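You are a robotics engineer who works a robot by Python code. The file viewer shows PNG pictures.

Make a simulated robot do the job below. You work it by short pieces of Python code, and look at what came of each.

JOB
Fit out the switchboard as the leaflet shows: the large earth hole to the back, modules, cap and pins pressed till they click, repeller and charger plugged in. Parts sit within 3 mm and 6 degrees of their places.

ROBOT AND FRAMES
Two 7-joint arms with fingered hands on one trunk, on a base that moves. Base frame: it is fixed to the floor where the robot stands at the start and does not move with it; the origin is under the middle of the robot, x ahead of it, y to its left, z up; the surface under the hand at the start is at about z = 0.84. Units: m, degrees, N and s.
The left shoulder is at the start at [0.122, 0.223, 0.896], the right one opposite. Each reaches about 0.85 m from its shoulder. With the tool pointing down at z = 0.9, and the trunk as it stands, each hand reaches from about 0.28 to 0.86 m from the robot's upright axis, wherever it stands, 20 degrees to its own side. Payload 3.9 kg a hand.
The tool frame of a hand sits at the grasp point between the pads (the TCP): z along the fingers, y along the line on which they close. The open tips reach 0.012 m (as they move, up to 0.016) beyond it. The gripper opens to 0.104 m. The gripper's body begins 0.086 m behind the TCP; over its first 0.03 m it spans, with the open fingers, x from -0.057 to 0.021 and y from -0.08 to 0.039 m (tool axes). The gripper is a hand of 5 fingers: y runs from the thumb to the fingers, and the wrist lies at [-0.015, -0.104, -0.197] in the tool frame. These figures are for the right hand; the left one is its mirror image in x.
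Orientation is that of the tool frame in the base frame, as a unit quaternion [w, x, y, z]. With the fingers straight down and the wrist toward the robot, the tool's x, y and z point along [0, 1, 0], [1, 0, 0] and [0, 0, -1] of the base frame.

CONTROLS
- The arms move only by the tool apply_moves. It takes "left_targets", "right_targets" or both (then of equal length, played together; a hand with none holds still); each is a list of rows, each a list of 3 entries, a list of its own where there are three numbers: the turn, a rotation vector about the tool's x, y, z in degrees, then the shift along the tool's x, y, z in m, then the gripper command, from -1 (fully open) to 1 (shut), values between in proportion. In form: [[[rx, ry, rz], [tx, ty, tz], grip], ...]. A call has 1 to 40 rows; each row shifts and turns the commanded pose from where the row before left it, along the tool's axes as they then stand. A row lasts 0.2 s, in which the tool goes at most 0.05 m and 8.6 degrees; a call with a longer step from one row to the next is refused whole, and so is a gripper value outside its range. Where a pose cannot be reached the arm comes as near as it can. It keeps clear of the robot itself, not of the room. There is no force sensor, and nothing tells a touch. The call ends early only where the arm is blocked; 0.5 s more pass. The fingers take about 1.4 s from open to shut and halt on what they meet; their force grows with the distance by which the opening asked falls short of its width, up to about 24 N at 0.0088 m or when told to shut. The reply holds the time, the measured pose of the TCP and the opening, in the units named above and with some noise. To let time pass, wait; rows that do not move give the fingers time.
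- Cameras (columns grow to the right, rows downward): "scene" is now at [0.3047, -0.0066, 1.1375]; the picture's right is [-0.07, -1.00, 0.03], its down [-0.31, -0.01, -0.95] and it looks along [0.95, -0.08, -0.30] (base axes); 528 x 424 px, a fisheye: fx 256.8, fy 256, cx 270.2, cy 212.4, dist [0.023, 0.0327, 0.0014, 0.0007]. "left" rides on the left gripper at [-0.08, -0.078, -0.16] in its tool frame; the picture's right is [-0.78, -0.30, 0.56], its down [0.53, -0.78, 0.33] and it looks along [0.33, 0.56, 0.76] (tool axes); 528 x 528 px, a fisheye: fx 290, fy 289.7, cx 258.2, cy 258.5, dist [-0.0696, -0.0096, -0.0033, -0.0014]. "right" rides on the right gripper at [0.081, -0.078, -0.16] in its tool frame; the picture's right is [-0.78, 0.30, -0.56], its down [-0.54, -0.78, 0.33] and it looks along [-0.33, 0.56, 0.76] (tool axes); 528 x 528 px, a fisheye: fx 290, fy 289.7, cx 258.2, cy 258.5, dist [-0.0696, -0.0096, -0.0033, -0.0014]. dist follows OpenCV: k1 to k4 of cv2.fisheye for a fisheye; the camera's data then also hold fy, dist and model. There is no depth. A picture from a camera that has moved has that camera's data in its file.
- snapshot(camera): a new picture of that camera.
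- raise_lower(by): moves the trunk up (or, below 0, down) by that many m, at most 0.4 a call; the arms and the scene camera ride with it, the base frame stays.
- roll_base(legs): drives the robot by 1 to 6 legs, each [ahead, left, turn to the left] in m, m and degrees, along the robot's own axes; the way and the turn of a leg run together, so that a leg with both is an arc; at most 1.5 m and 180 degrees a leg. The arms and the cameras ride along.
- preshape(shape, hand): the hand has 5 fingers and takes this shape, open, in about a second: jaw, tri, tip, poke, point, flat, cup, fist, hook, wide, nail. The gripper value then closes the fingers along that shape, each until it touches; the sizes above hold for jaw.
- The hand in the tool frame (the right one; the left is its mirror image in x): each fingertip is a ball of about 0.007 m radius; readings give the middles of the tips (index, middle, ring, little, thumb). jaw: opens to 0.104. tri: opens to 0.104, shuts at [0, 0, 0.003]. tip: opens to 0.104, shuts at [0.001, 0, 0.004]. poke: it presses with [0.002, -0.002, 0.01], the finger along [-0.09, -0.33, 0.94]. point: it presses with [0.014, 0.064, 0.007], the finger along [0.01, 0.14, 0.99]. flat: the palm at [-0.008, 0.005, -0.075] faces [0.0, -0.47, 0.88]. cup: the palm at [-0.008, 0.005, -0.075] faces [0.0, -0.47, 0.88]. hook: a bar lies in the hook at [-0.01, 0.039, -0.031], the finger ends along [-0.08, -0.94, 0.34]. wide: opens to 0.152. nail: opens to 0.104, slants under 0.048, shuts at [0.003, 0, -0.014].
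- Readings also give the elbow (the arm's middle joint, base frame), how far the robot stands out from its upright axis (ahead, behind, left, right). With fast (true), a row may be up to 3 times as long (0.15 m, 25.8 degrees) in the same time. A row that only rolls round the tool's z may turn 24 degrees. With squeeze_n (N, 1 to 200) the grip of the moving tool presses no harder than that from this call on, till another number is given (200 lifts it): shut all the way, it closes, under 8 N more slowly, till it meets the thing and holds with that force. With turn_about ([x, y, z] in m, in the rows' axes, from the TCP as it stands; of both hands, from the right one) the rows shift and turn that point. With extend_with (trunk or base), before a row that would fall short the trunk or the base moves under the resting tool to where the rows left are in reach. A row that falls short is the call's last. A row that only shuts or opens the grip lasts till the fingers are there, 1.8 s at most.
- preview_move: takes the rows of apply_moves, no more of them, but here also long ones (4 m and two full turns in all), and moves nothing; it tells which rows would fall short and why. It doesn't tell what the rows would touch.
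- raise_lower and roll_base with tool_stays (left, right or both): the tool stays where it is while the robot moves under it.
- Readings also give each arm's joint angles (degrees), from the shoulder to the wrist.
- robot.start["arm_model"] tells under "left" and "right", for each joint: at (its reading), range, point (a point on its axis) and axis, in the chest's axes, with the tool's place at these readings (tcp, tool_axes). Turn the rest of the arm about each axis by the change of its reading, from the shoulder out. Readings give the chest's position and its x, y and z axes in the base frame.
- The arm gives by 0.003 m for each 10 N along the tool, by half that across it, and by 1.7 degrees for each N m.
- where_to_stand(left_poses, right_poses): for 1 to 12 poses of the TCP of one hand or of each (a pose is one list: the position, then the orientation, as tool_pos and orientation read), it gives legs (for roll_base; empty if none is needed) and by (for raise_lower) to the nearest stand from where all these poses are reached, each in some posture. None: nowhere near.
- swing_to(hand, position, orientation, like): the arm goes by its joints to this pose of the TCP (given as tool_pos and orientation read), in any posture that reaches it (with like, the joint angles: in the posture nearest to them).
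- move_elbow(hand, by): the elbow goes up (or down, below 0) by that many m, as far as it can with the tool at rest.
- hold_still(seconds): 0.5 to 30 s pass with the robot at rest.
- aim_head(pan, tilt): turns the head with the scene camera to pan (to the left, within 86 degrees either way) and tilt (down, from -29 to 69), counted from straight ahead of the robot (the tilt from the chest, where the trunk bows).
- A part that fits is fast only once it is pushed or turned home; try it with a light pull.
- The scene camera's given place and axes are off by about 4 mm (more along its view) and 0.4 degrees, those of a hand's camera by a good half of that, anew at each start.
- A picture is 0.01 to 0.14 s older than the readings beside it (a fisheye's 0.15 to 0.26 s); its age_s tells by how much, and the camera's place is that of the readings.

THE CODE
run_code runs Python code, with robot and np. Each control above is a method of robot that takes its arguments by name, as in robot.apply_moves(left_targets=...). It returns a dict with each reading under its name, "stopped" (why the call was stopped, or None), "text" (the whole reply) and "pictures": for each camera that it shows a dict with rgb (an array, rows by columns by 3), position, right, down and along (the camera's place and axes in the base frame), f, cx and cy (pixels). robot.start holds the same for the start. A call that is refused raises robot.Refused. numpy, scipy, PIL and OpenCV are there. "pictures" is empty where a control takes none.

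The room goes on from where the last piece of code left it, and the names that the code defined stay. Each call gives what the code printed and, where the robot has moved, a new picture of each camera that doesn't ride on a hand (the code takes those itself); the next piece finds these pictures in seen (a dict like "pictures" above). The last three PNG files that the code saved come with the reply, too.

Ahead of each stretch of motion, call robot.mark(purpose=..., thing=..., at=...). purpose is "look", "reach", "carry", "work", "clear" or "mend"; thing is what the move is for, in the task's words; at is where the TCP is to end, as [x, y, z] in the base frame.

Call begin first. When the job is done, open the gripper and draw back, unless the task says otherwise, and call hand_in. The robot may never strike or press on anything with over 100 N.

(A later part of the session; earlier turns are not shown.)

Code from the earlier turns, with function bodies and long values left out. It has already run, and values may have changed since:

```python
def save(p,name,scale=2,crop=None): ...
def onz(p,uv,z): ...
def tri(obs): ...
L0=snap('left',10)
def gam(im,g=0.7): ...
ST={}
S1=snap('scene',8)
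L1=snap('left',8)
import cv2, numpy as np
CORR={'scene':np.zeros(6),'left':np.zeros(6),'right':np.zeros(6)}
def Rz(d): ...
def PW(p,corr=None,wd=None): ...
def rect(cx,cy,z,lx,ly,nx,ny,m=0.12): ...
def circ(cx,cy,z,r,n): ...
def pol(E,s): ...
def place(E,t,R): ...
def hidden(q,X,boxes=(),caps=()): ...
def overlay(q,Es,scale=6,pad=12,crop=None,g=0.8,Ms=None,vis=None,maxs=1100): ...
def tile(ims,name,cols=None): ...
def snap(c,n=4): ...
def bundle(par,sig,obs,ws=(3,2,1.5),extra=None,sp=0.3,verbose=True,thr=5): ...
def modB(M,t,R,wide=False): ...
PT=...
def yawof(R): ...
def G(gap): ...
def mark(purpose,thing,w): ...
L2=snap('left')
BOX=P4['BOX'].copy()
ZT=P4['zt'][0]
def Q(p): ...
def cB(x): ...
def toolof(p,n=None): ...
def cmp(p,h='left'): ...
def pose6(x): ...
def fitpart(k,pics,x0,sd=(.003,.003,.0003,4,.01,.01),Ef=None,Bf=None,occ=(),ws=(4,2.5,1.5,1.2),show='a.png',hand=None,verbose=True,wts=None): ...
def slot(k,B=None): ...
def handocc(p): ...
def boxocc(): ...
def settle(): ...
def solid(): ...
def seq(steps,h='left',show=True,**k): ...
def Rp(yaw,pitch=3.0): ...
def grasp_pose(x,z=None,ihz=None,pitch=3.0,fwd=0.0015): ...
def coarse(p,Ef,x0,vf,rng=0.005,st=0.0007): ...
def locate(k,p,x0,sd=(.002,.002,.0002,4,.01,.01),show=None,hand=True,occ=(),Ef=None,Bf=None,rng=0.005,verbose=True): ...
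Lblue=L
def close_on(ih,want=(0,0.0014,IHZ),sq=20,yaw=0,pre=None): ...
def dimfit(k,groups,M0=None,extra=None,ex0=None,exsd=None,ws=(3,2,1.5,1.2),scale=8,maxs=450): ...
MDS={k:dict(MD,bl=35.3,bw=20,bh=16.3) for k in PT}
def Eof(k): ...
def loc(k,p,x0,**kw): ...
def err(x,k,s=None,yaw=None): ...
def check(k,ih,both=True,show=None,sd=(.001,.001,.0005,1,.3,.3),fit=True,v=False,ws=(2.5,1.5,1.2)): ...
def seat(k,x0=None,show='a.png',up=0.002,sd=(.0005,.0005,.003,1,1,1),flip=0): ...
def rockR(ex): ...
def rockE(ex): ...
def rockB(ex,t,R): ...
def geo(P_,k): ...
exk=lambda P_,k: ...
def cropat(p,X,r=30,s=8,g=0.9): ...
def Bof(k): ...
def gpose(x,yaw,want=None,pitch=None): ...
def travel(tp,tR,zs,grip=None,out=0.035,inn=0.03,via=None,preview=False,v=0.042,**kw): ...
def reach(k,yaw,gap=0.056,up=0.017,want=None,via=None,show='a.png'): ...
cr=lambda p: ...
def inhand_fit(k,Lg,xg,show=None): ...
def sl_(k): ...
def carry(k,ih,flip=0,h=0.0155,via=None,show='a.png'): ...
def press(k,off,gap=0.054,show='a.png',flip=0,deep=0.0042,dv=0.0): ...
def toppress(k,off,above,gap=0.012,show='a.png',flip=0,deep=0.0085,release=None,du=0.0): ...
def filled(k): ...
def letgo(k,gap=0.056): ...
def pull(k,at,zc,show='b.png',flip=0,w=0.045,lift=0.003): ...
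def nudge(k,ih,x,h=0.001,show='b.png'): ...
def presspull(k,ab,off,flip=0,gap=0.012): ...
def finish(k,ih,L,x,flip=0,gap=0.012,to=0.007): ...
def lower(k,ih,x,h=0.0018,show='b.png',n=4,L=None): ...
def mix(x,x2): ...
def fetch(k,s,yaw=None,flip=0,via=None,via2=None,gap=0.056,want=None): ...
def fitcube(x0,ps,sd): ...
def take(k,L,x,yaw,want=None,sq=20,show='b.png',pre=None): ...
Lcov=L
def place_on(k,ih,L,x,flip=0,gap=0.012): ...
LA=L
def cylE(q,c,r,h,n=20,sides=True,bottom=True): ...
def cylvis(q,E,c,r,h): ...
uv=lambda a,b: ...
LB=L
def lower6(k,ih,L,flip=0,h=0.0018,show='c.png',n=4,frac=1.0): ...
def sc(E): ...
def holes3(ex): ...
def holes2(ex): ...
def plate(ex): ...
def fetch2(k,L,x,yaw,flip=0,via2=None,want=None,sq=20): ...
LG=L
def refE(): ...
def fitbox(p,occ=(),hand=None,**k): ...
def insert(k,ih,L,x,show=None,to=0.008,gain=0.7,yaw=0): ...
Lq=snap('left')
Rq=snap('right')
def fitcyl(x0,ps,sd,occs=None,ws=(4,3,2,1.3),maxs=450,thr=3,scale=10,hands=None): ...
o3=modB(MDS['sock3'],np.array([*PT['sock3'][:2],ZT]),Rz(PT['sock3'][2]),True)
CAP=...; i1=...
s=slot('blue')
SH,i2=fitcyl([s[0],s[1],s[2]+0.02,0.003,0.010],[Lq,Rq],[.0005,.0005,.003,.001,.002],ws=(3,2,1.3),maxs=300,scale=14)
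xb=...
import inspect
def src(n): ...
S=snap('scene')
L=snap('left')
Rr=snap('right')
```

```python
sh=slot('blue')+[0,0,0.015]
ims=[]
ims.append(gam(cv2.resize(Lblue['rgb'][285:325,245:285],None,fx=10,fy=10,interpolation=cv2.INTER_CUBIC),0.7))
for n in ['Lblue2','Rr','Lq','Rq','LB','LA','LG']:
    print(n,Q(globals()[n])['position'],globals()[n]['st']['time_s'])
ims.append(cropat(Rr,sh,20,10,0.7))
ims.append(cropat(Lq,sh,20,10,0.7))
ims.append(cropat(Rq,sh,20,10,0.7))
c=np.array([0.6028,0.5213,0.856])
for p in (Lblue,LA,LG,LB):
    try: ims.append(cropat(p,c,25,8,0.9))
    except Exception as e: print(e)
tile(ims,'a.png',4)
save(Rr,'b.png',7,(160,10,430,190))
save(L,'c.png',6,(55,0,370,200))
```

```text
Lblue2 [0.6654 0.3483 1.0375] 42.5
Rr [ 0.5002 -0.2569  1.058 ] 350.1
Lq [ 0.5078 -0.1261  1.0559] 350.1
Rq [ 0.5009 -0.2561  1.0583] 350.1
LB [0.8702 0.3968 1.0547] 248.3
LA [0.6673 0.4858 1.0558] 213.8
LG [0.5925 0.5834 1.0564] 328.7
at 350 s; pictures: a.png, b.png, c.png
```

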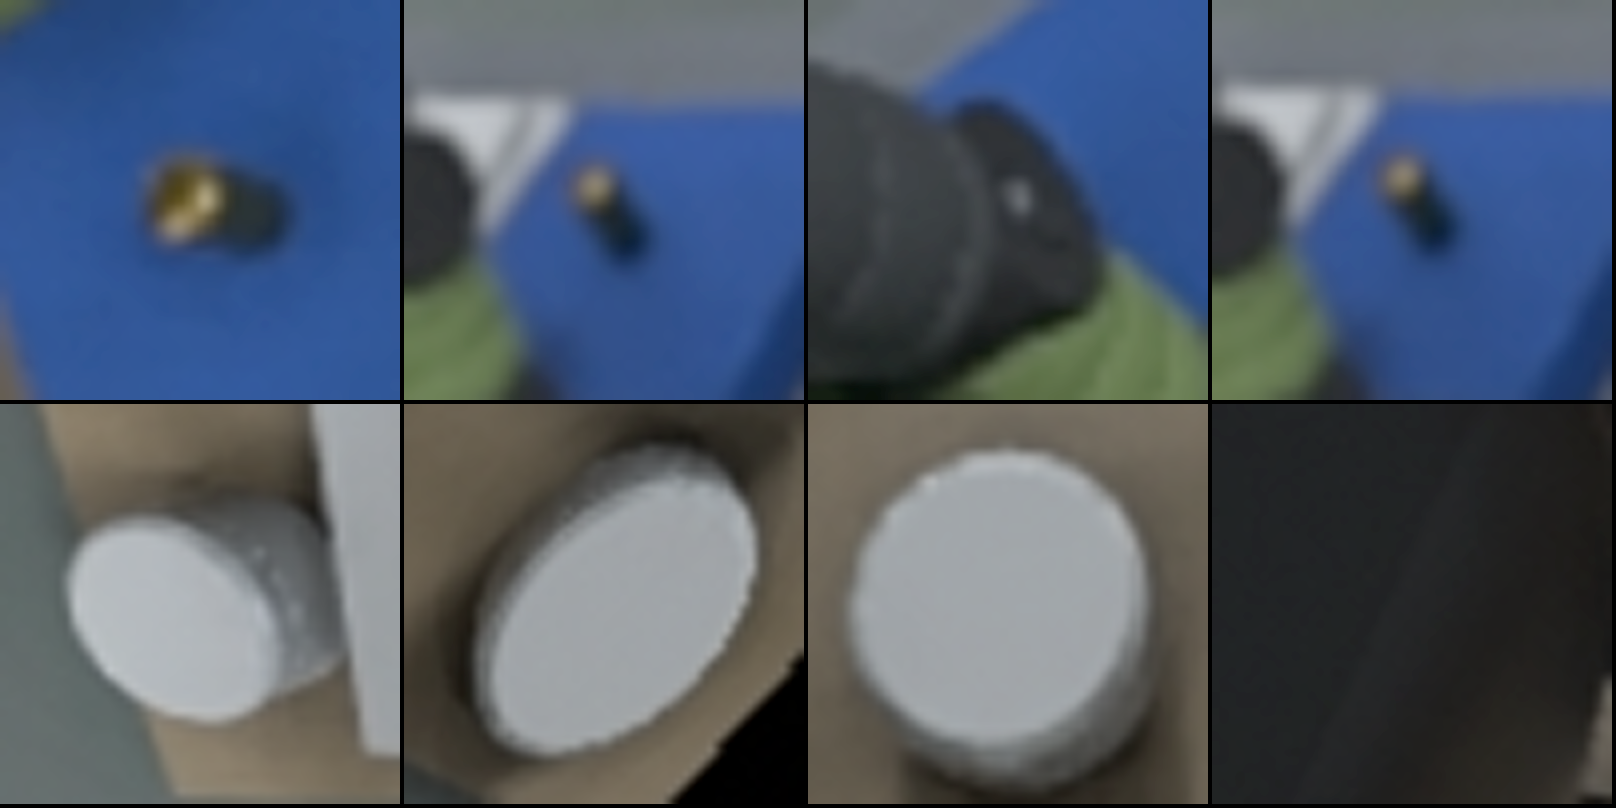

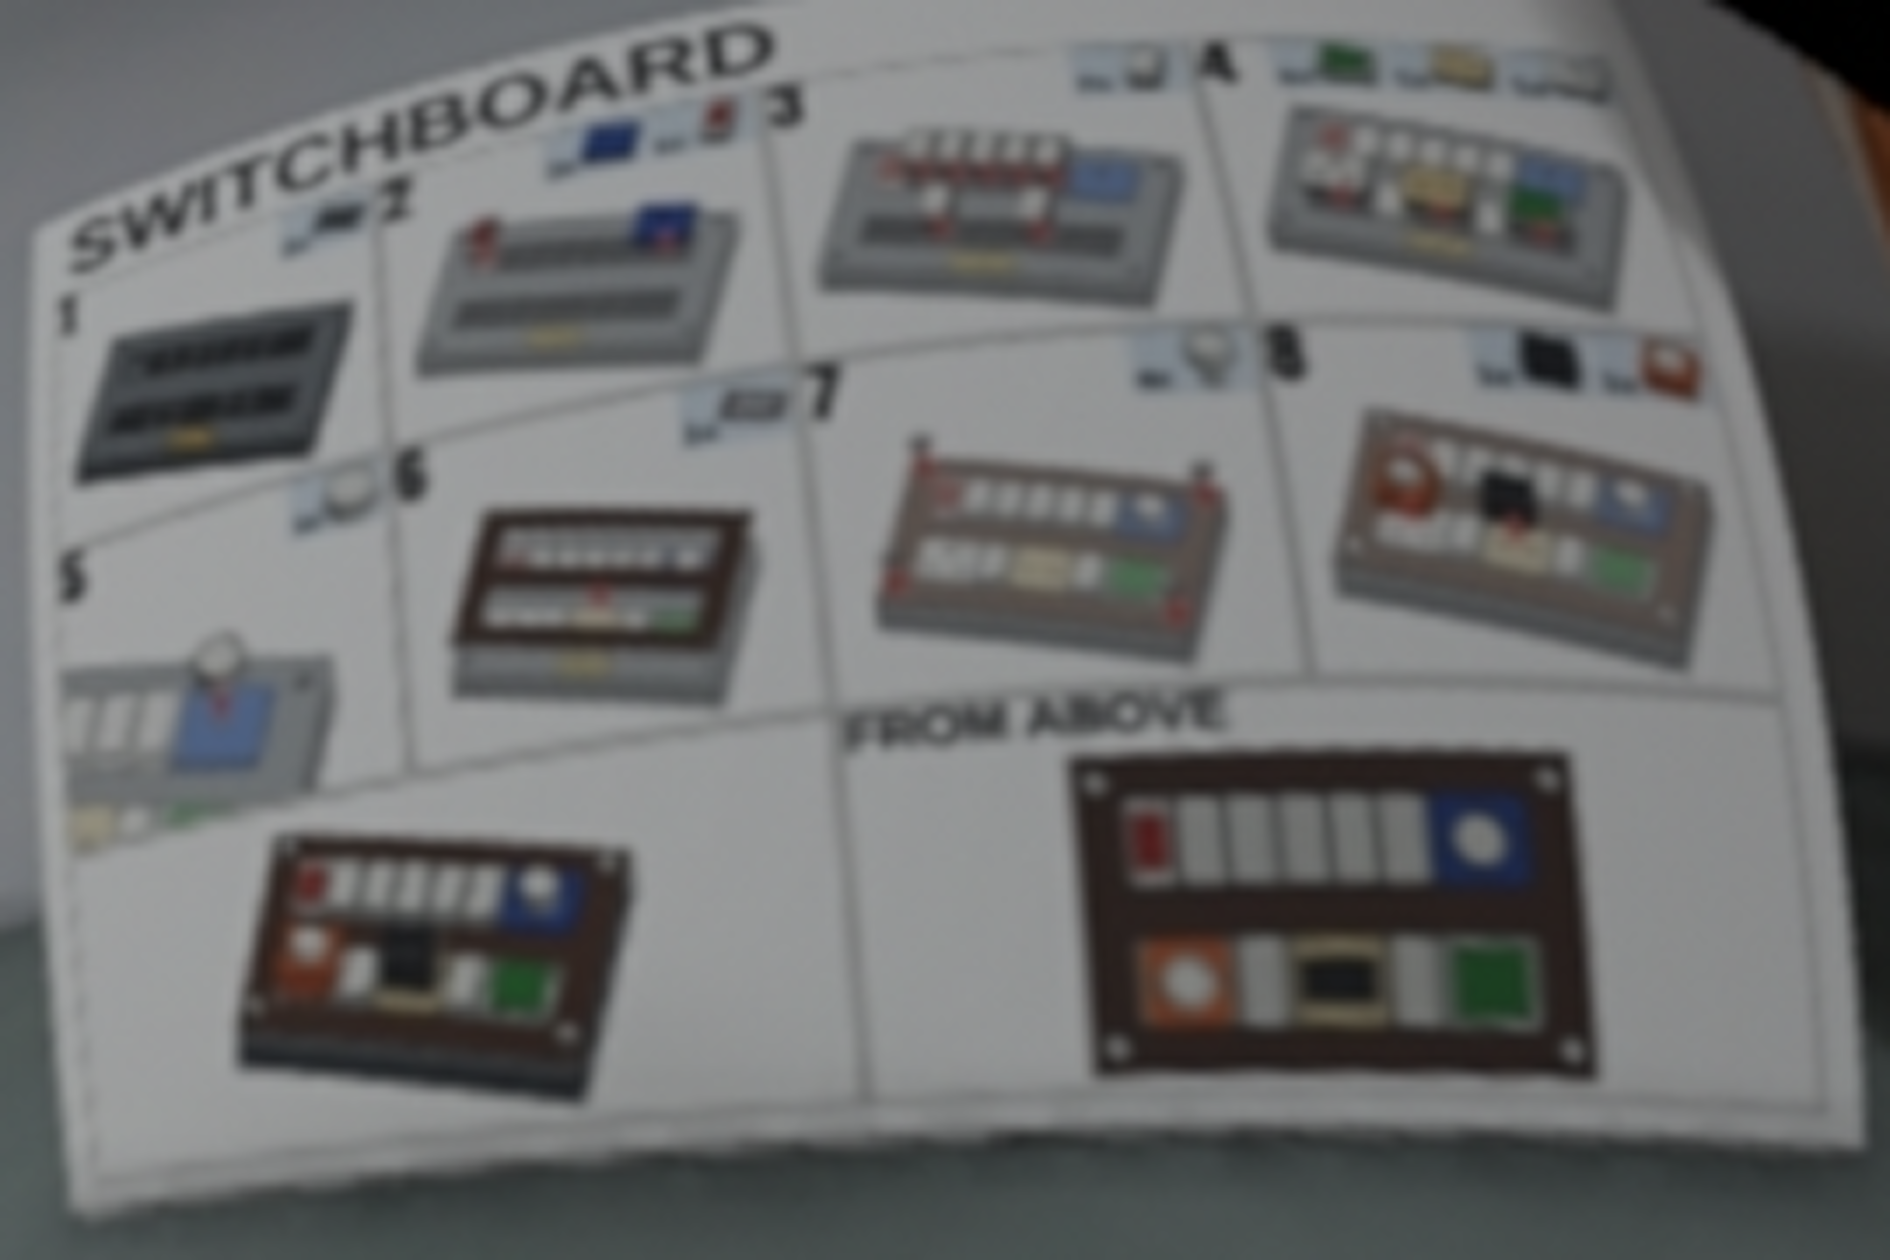

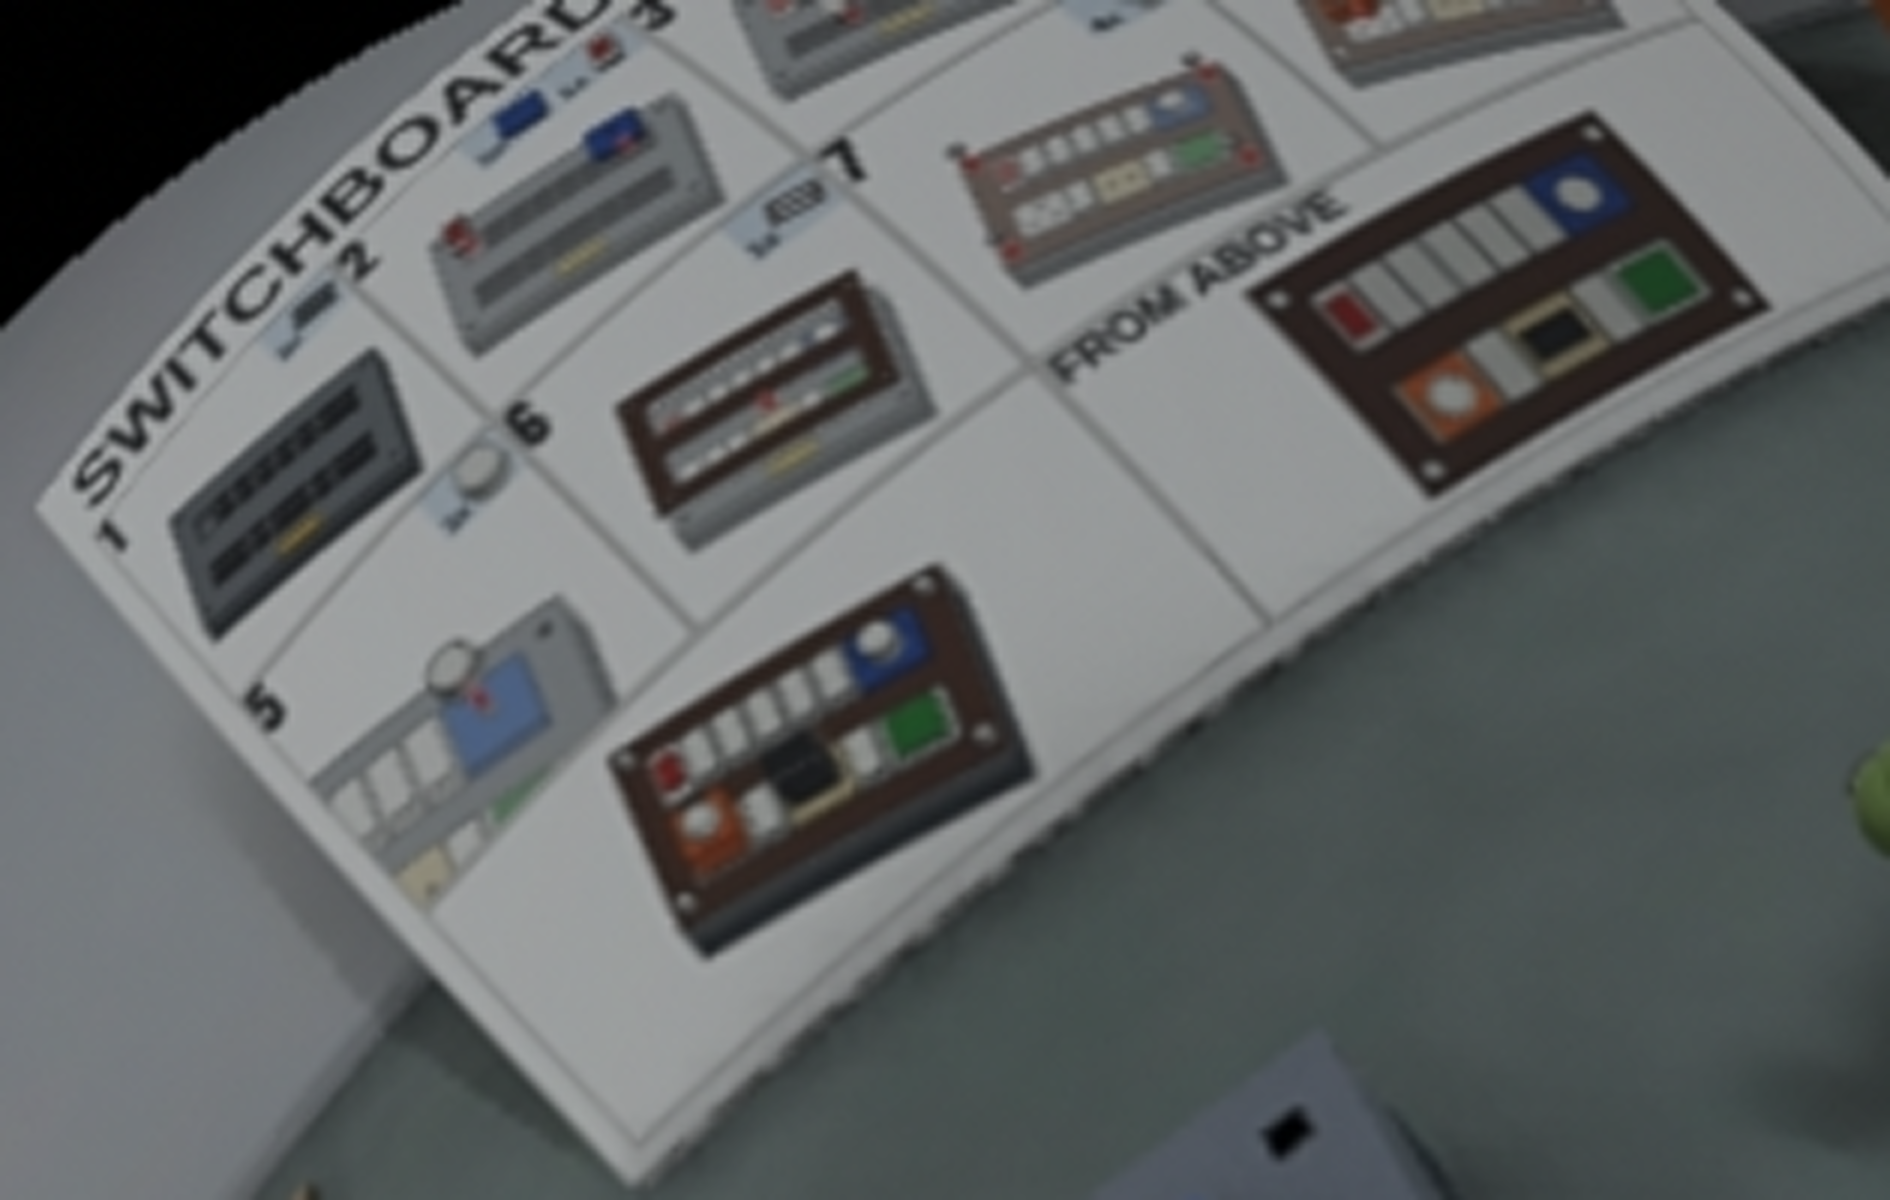

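```python
def zoom(p,crop,s,g=0.6):
    x0,y0,x1,y1=crop;return gam(cv2.resize(p['rgb'][y0:y1,x0:x1],None,fx=s,fy=s,interpolation=cv2.INTER_CUBIC),g)
tile([zoom(Lblue,(155,30,420,240),6)],'a.png')
tile([zoom(Lcov,(160,110,370,330),6)],'b.png')
tile([zoom(LB,(0,0,528,528),1.75),zoom(LA,(0,0,528,528),1.75)],'c.png')
```

```text
at 350 s; pictures: a.png, b.png, c.png
```

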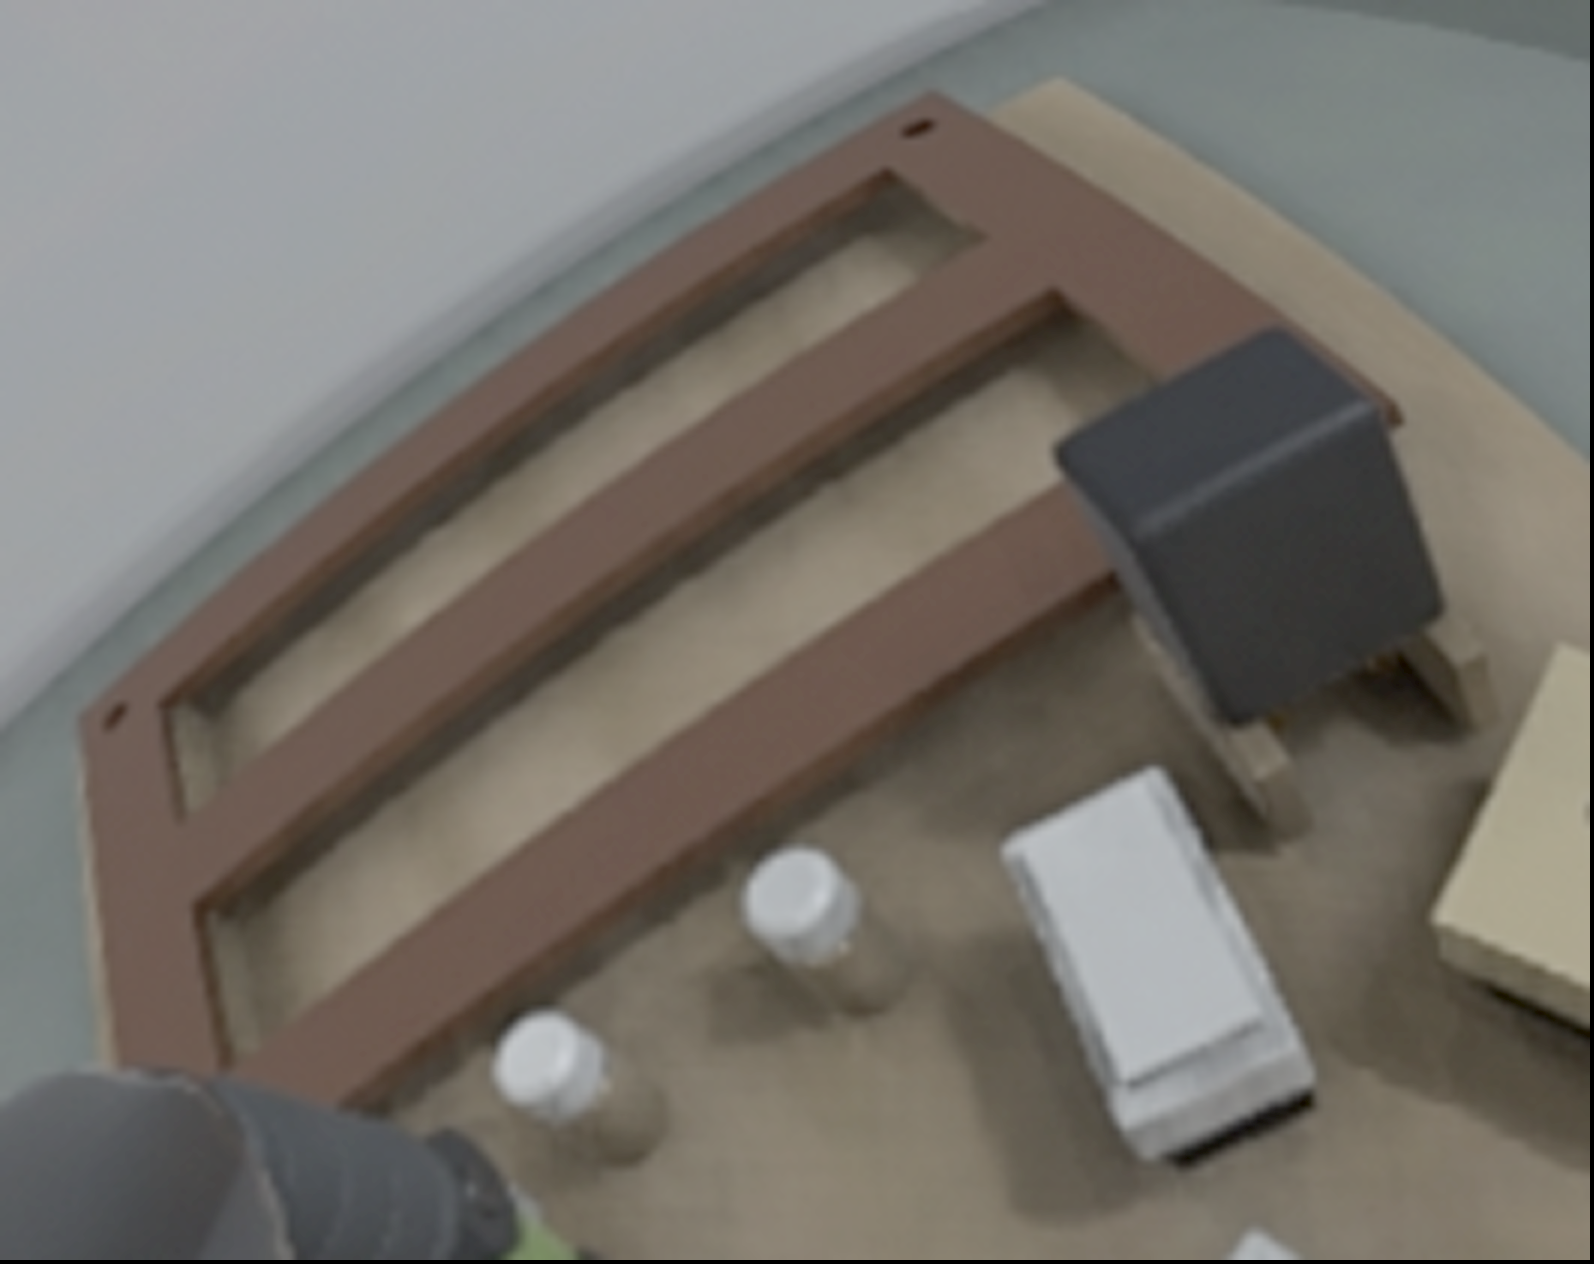

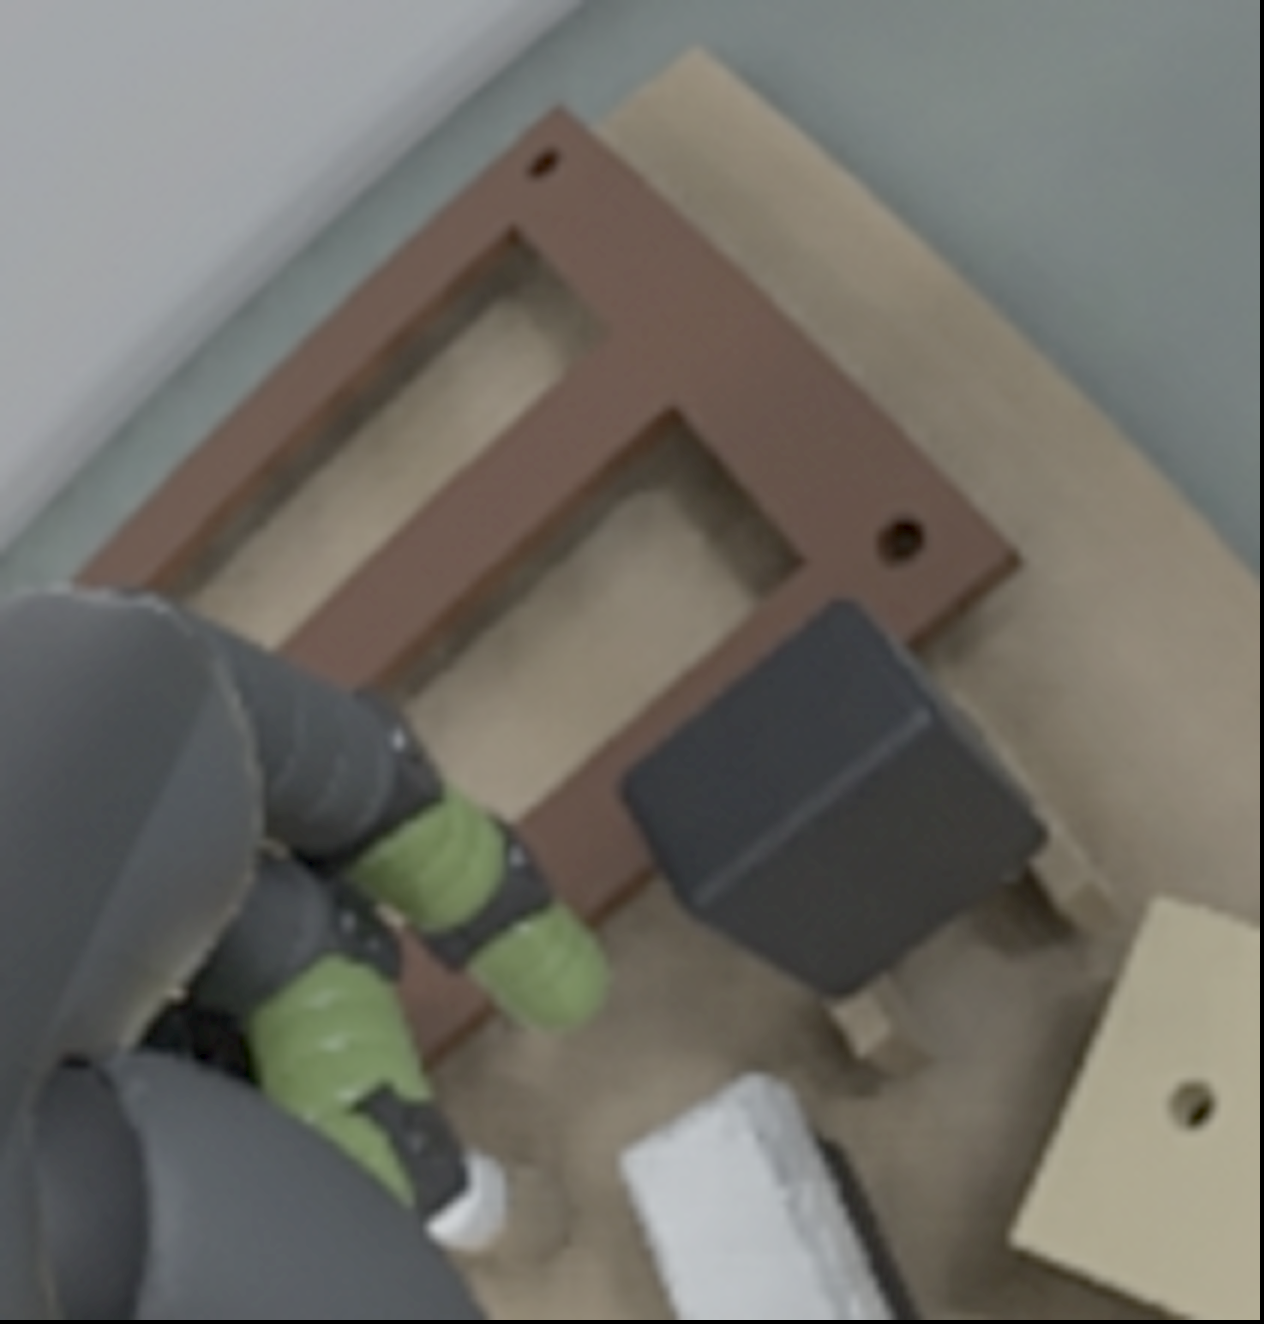

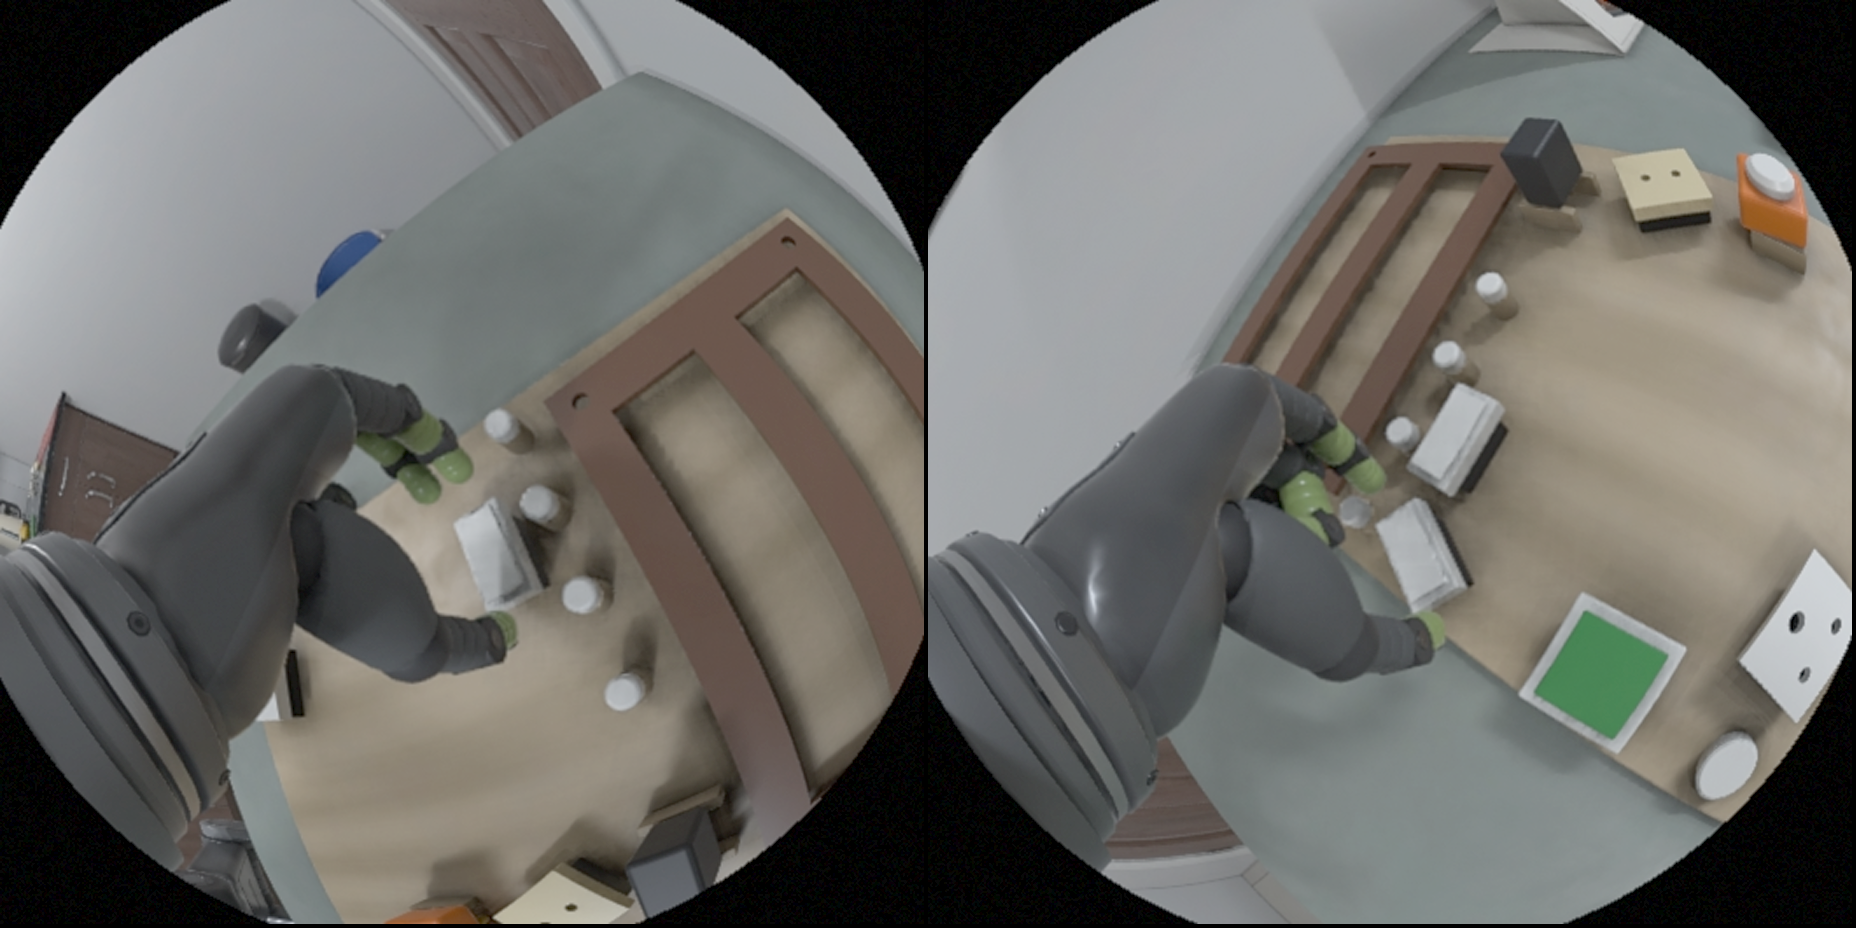

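```python
def covE(d,low=True,nx=12,ny=20):
    lx,ly,wx,wy,o,t,r,hx,hy=d
    Es=[rect(0,0,0,lx,ly,nx,ny,0.04)]
    for s in(-1,1): Es.append(rect(s*o,0,0,wx,wy,5,ny,0.06))
    for a in(-1,1):
        for b in(-1,1): Es.append(circ(a*hx,b*hy,0,r,10))
    if low:
        Es.append(rect(0,0,-t,lx,ly,nx,ny,0.04))
        for s in(-1,1): Es.append(rect(s*o,0,-t,wx,wy,5,ny,0.06))
    return sc(pol(np.vstack(Es),0))
def covB(t0,R,d):
    lx,ly,wx,wy,o,t,r,hx,hy=np.array(d)*1e-3;B=[]
    add=lambda cx,cy,sx,sy:B.append((t0+R@np.array([cx,cy,-t/2]),R,np.array([sx/2,sy/2,t/2])-1e-4))
    add(0,0,2*o-wx,ly)
    w=lx/2-o-wx/2
    for s in(-1,1): add(s*(lx/2-w/2),0,w,ly);add(0,s*(ly+wy)/4,lx,(ly-wy)/2)
    return B
COV0=np.array([0.925,0.41,0.865,2.5,0,0]);CD0=np.array([165,250,47,200,36,4,3.5,68,113.])
# corner holes by triangulation first
def px(crop,s,xy): return (crop[0]+(xy[0]+0.5)/s-0.5,crop[1]+(xy[1]+0.5)/s-0.5)
cb=(155,30);cc=(160,110)
BR=tri([(Q(Lblue),px(cb,6,(917,127))),(Q(Lcov),px(cc,6,(543,162))),(Q(LA),px((0,0),1.75,(1372-928,154)))]);print('BR',BR)
BL=tri([(Q(Lblue),px(cb,6,(116,714))),(Q(LB),px((0,0),1.75,(788,241)))]);print('BL',BL)
z=(BR[0][2]+BL[0][2])/2
print('FR',onz(Q(Lcov),np.array(px(cc,6,(902,540))),z),'FL',onz(Q(LB),np.array(px((0,0),1.75,(579,402))),z))
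```

```text
BR (array([0.9992, 0.2971, 0.8652]), [array([ 0.6, -0.4]), array([-0.6,  0.2]), array([0.1, 0.4])])
BL (array([0.9899, 0.5229, 0.8629]), [array([ 0.5, -0.2]), array([-0.6, -0.6])])
FR [0.8637 0.2885 0.8641] FL [0.8523 0.5135 0.8641]
at 350 s; pictures: none, as the robot has not moved
```

```python
COV0=np.array([0.9263,0.4055,0.864,2.6,0,0])
def fitcov(x0,d0,ps,sdx,sdd,ws=(4,3,2,1.3),hands=None,occ=(),thr=3,nz=False,verbose=True):
    obs=[];par={'x':list(x0),'d':list(d0)};sig={'x':list(sdx),'d':list(sdd)}
    for i,p in enumerate(ps):
        caps=handocc(hands[i]) if hands and hands[i] is not None else []
        if nz:
            par['n%d'%i]=[0]*6;sig['n%d'%i]=NSD
            qf=lambda P_,p=p,i=i:PW(p,CORR[p['cam']]+P_['n%d'%i])
        else: qf=lambda P_,q=Q(p):q
        obs.append((qf,(lambda P_:place(covE(P_['d']),*pose6(P_['x']))),(lambda P_,q,E,caps=caps:~hidden(q,E[:,:3],covB(*pose6(P_['x']),P_['d'])+list(occ),caps)),0.6))
    P_,SD,Ms,rs=bundle(par,sig,obs,ws=ws,thr=thr,verbose=verbose)
    if verbose: print('x',P_['x'],SD['x'],'\nd',P_['d'].round(2),SD['d'].round(2))
    return P_,[overlay(o[0](P_),o[1](P_),vis=[o[2](P_,o[0](P_),o[1](P_))],scale=4,maxs=900,pad=8) for o in obs]
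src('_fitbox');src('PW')
chg=cB(np.array([0.8204,0.3156,0.9038,1,24,38,40]))
print(CORR)
```

```text
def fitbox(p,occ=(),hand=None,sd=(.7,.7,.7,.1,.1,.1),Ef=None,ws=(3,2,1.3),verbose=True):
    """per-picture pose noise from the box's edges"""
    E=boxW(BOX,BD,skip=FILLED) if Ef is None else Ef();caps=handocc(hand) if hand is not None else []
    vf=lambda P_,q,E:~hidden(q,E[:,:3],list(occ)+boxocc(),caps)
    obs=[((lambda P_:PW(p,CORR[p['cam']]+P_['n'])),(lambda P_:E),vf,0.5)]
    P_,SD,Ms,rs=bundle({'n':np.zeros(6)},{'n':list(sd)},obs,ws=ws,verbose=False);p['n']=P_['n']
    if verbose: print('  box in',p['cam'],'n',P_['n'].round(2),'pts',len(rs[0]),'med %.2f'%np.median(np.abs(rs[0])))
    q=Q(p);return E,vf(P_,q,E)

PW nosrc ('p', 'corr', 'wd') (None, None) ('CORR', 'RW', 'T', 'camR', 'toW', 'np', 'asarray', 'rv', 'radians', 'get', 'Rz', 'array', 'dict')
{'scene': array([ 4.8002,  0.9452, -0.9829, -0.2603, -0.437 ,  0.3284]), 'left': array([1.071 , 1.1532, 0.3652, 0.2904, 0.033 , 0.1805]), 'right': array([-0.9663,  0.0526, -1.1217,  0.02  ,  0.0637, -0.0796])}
at 350 s; pictures: none, as the robot has not moved
```

```python
NSD=[.7,.7,.7,.1,.1,.1]
ps=[Lblue,Lcov,LB,LA]
P_,ims=fitcov(COV0,CD0,ps,(.002,.002,.002,1,.01,.01),(2,2,2,2,1,1.5,.5,.5,.5),hands=ps,occ=chg,nz=True,ws=(3,2,1.5,1.2))
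tile(ims[:2],'a.png');tile(ims[2:],'b.png')
```

```text
n/med: [(201, 0.06), (89, 0.07), (149, 0.08), (165, 0.08)]
x [ 0.9266  0.4057  0.864   3.2078 -0.      0.0002] [0.0006 0.0004 0.0006 0.0664 0.0099 0.01  ] 
d [165.45 249.99  46.99 200.47  36.03   4.77   3.85  68.26 113.09] [0.42 0.6  0.15 0.51 0.1  0.1  0.1  0.21 0.28]
at 350 s; pictures: a.png, b.png
```

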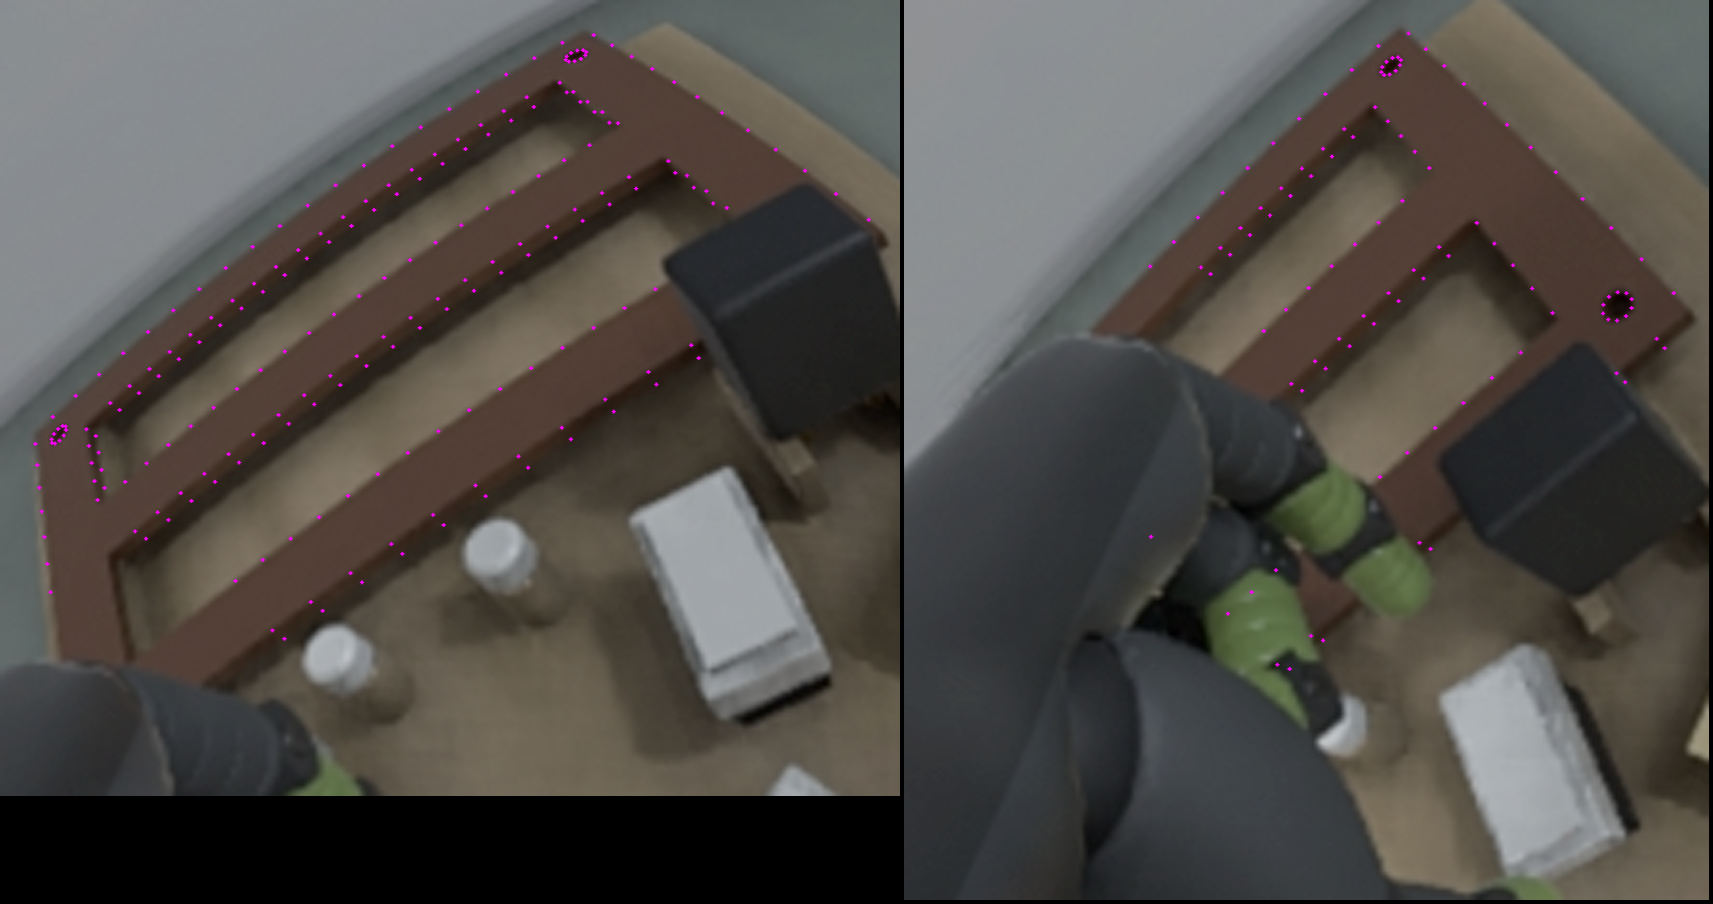

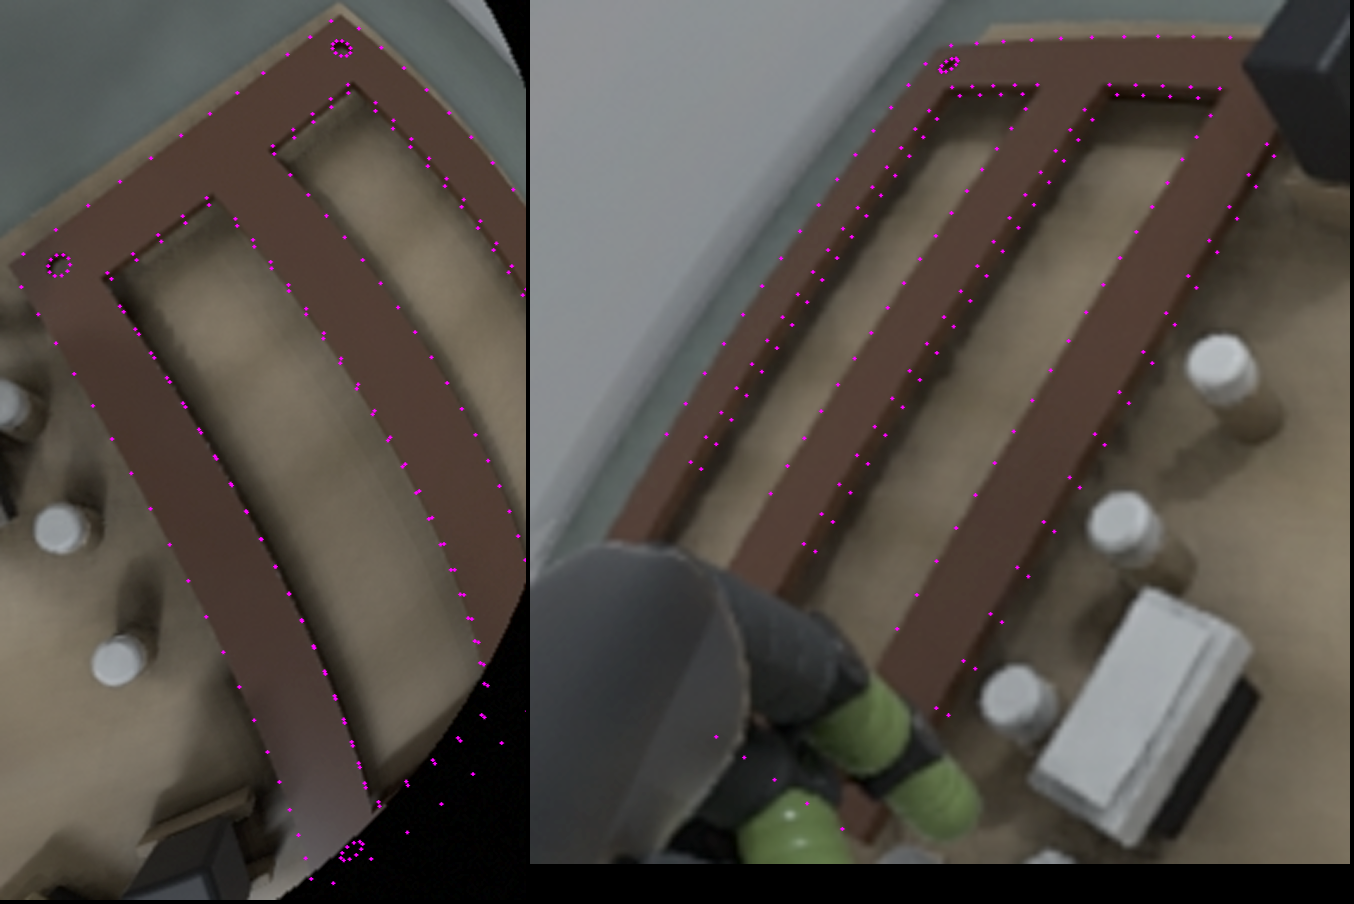

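```python
COV=P_['x'].copy();CD=np.array([165.2,250,47,200.4,36,4.9,3.85,68.1,113.05])
print(CAP)
capx=np.array([0.6028,0.5213,0.8624,0.0134,0.015])
WC=np.array([0.0003,-0.001,0.0005])
tp,tR=gpose(capx,0,WC)
letgo('green')
mark('reach','cap',tp);travel(tp+[0,0,0.018],tR,0.94,grip=G(0.044),sq=200);settle()
Lc0=snap('left');cmp(Lc0)
cx,ims=fitcyl(capx,[Lc0,LG,LA],[.002,.002,.001,.0005,.001],hands=[Lc0,LG,LA])
cx1,ims1=fitcyl(cx,[Lc0],[.002,.002,.0001,.0002,.0005],hands=[Lc0])
tile(ims+ims1,'a.png');tile([zoom(Lc0,(0,0,528,528),1.7,0.8)],'b.png')
print(ST['left_fingertips'],ST['left_joint angles'])
```

```text
[0.6028 0.5213 0.8624 0.0134 0.0142]
t 351.7 left at [ 0.581  -0.0479  0.8952] yaw 0.8 | off cmd mm [-0.1  1.2 -0.1] deg [ 0.08 -0.08  0.1 ] gap 0.0543
t 356.4 left at [0.6043 0.5191 0.8801] yaw 0.1 | off cmd mm [ 0.5 -1.9 -0.8] deg [-0.04 -0.03  0.06] gap 0.0438
  cam-derived tool [0.6036 0.5201 0.88  ] off cmd mm [-0.16 -0.93 -0.87] deg [-0.04 -0.03  0.06]
n/med: [(36, 0.22), (27, 0.29), (23, 0.49)]
[602.86 520.65 862.12  13.7   14.48] [0.08 0.09 0.24 0.06 0.46]
n/med: [(36, 0.11)]
[602.94 520.49 862.12  13.8   14.24] [0.12 0.12 0.1  0.07 0.37]
[[-0.0079, 0.0288, 0.0041], [0.0094, 0.0285, 0.0039], [0.025, -0.0066, -0.0554], [0.0362, -0.0081, -0.0621], [0.0002, -0.0304, 0.0018]] [139.0, 113.7, -119.1, 125.1, 68.3, -74.2, 24.1]
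at 357 s; pictures: scene, a.png, b.png
```

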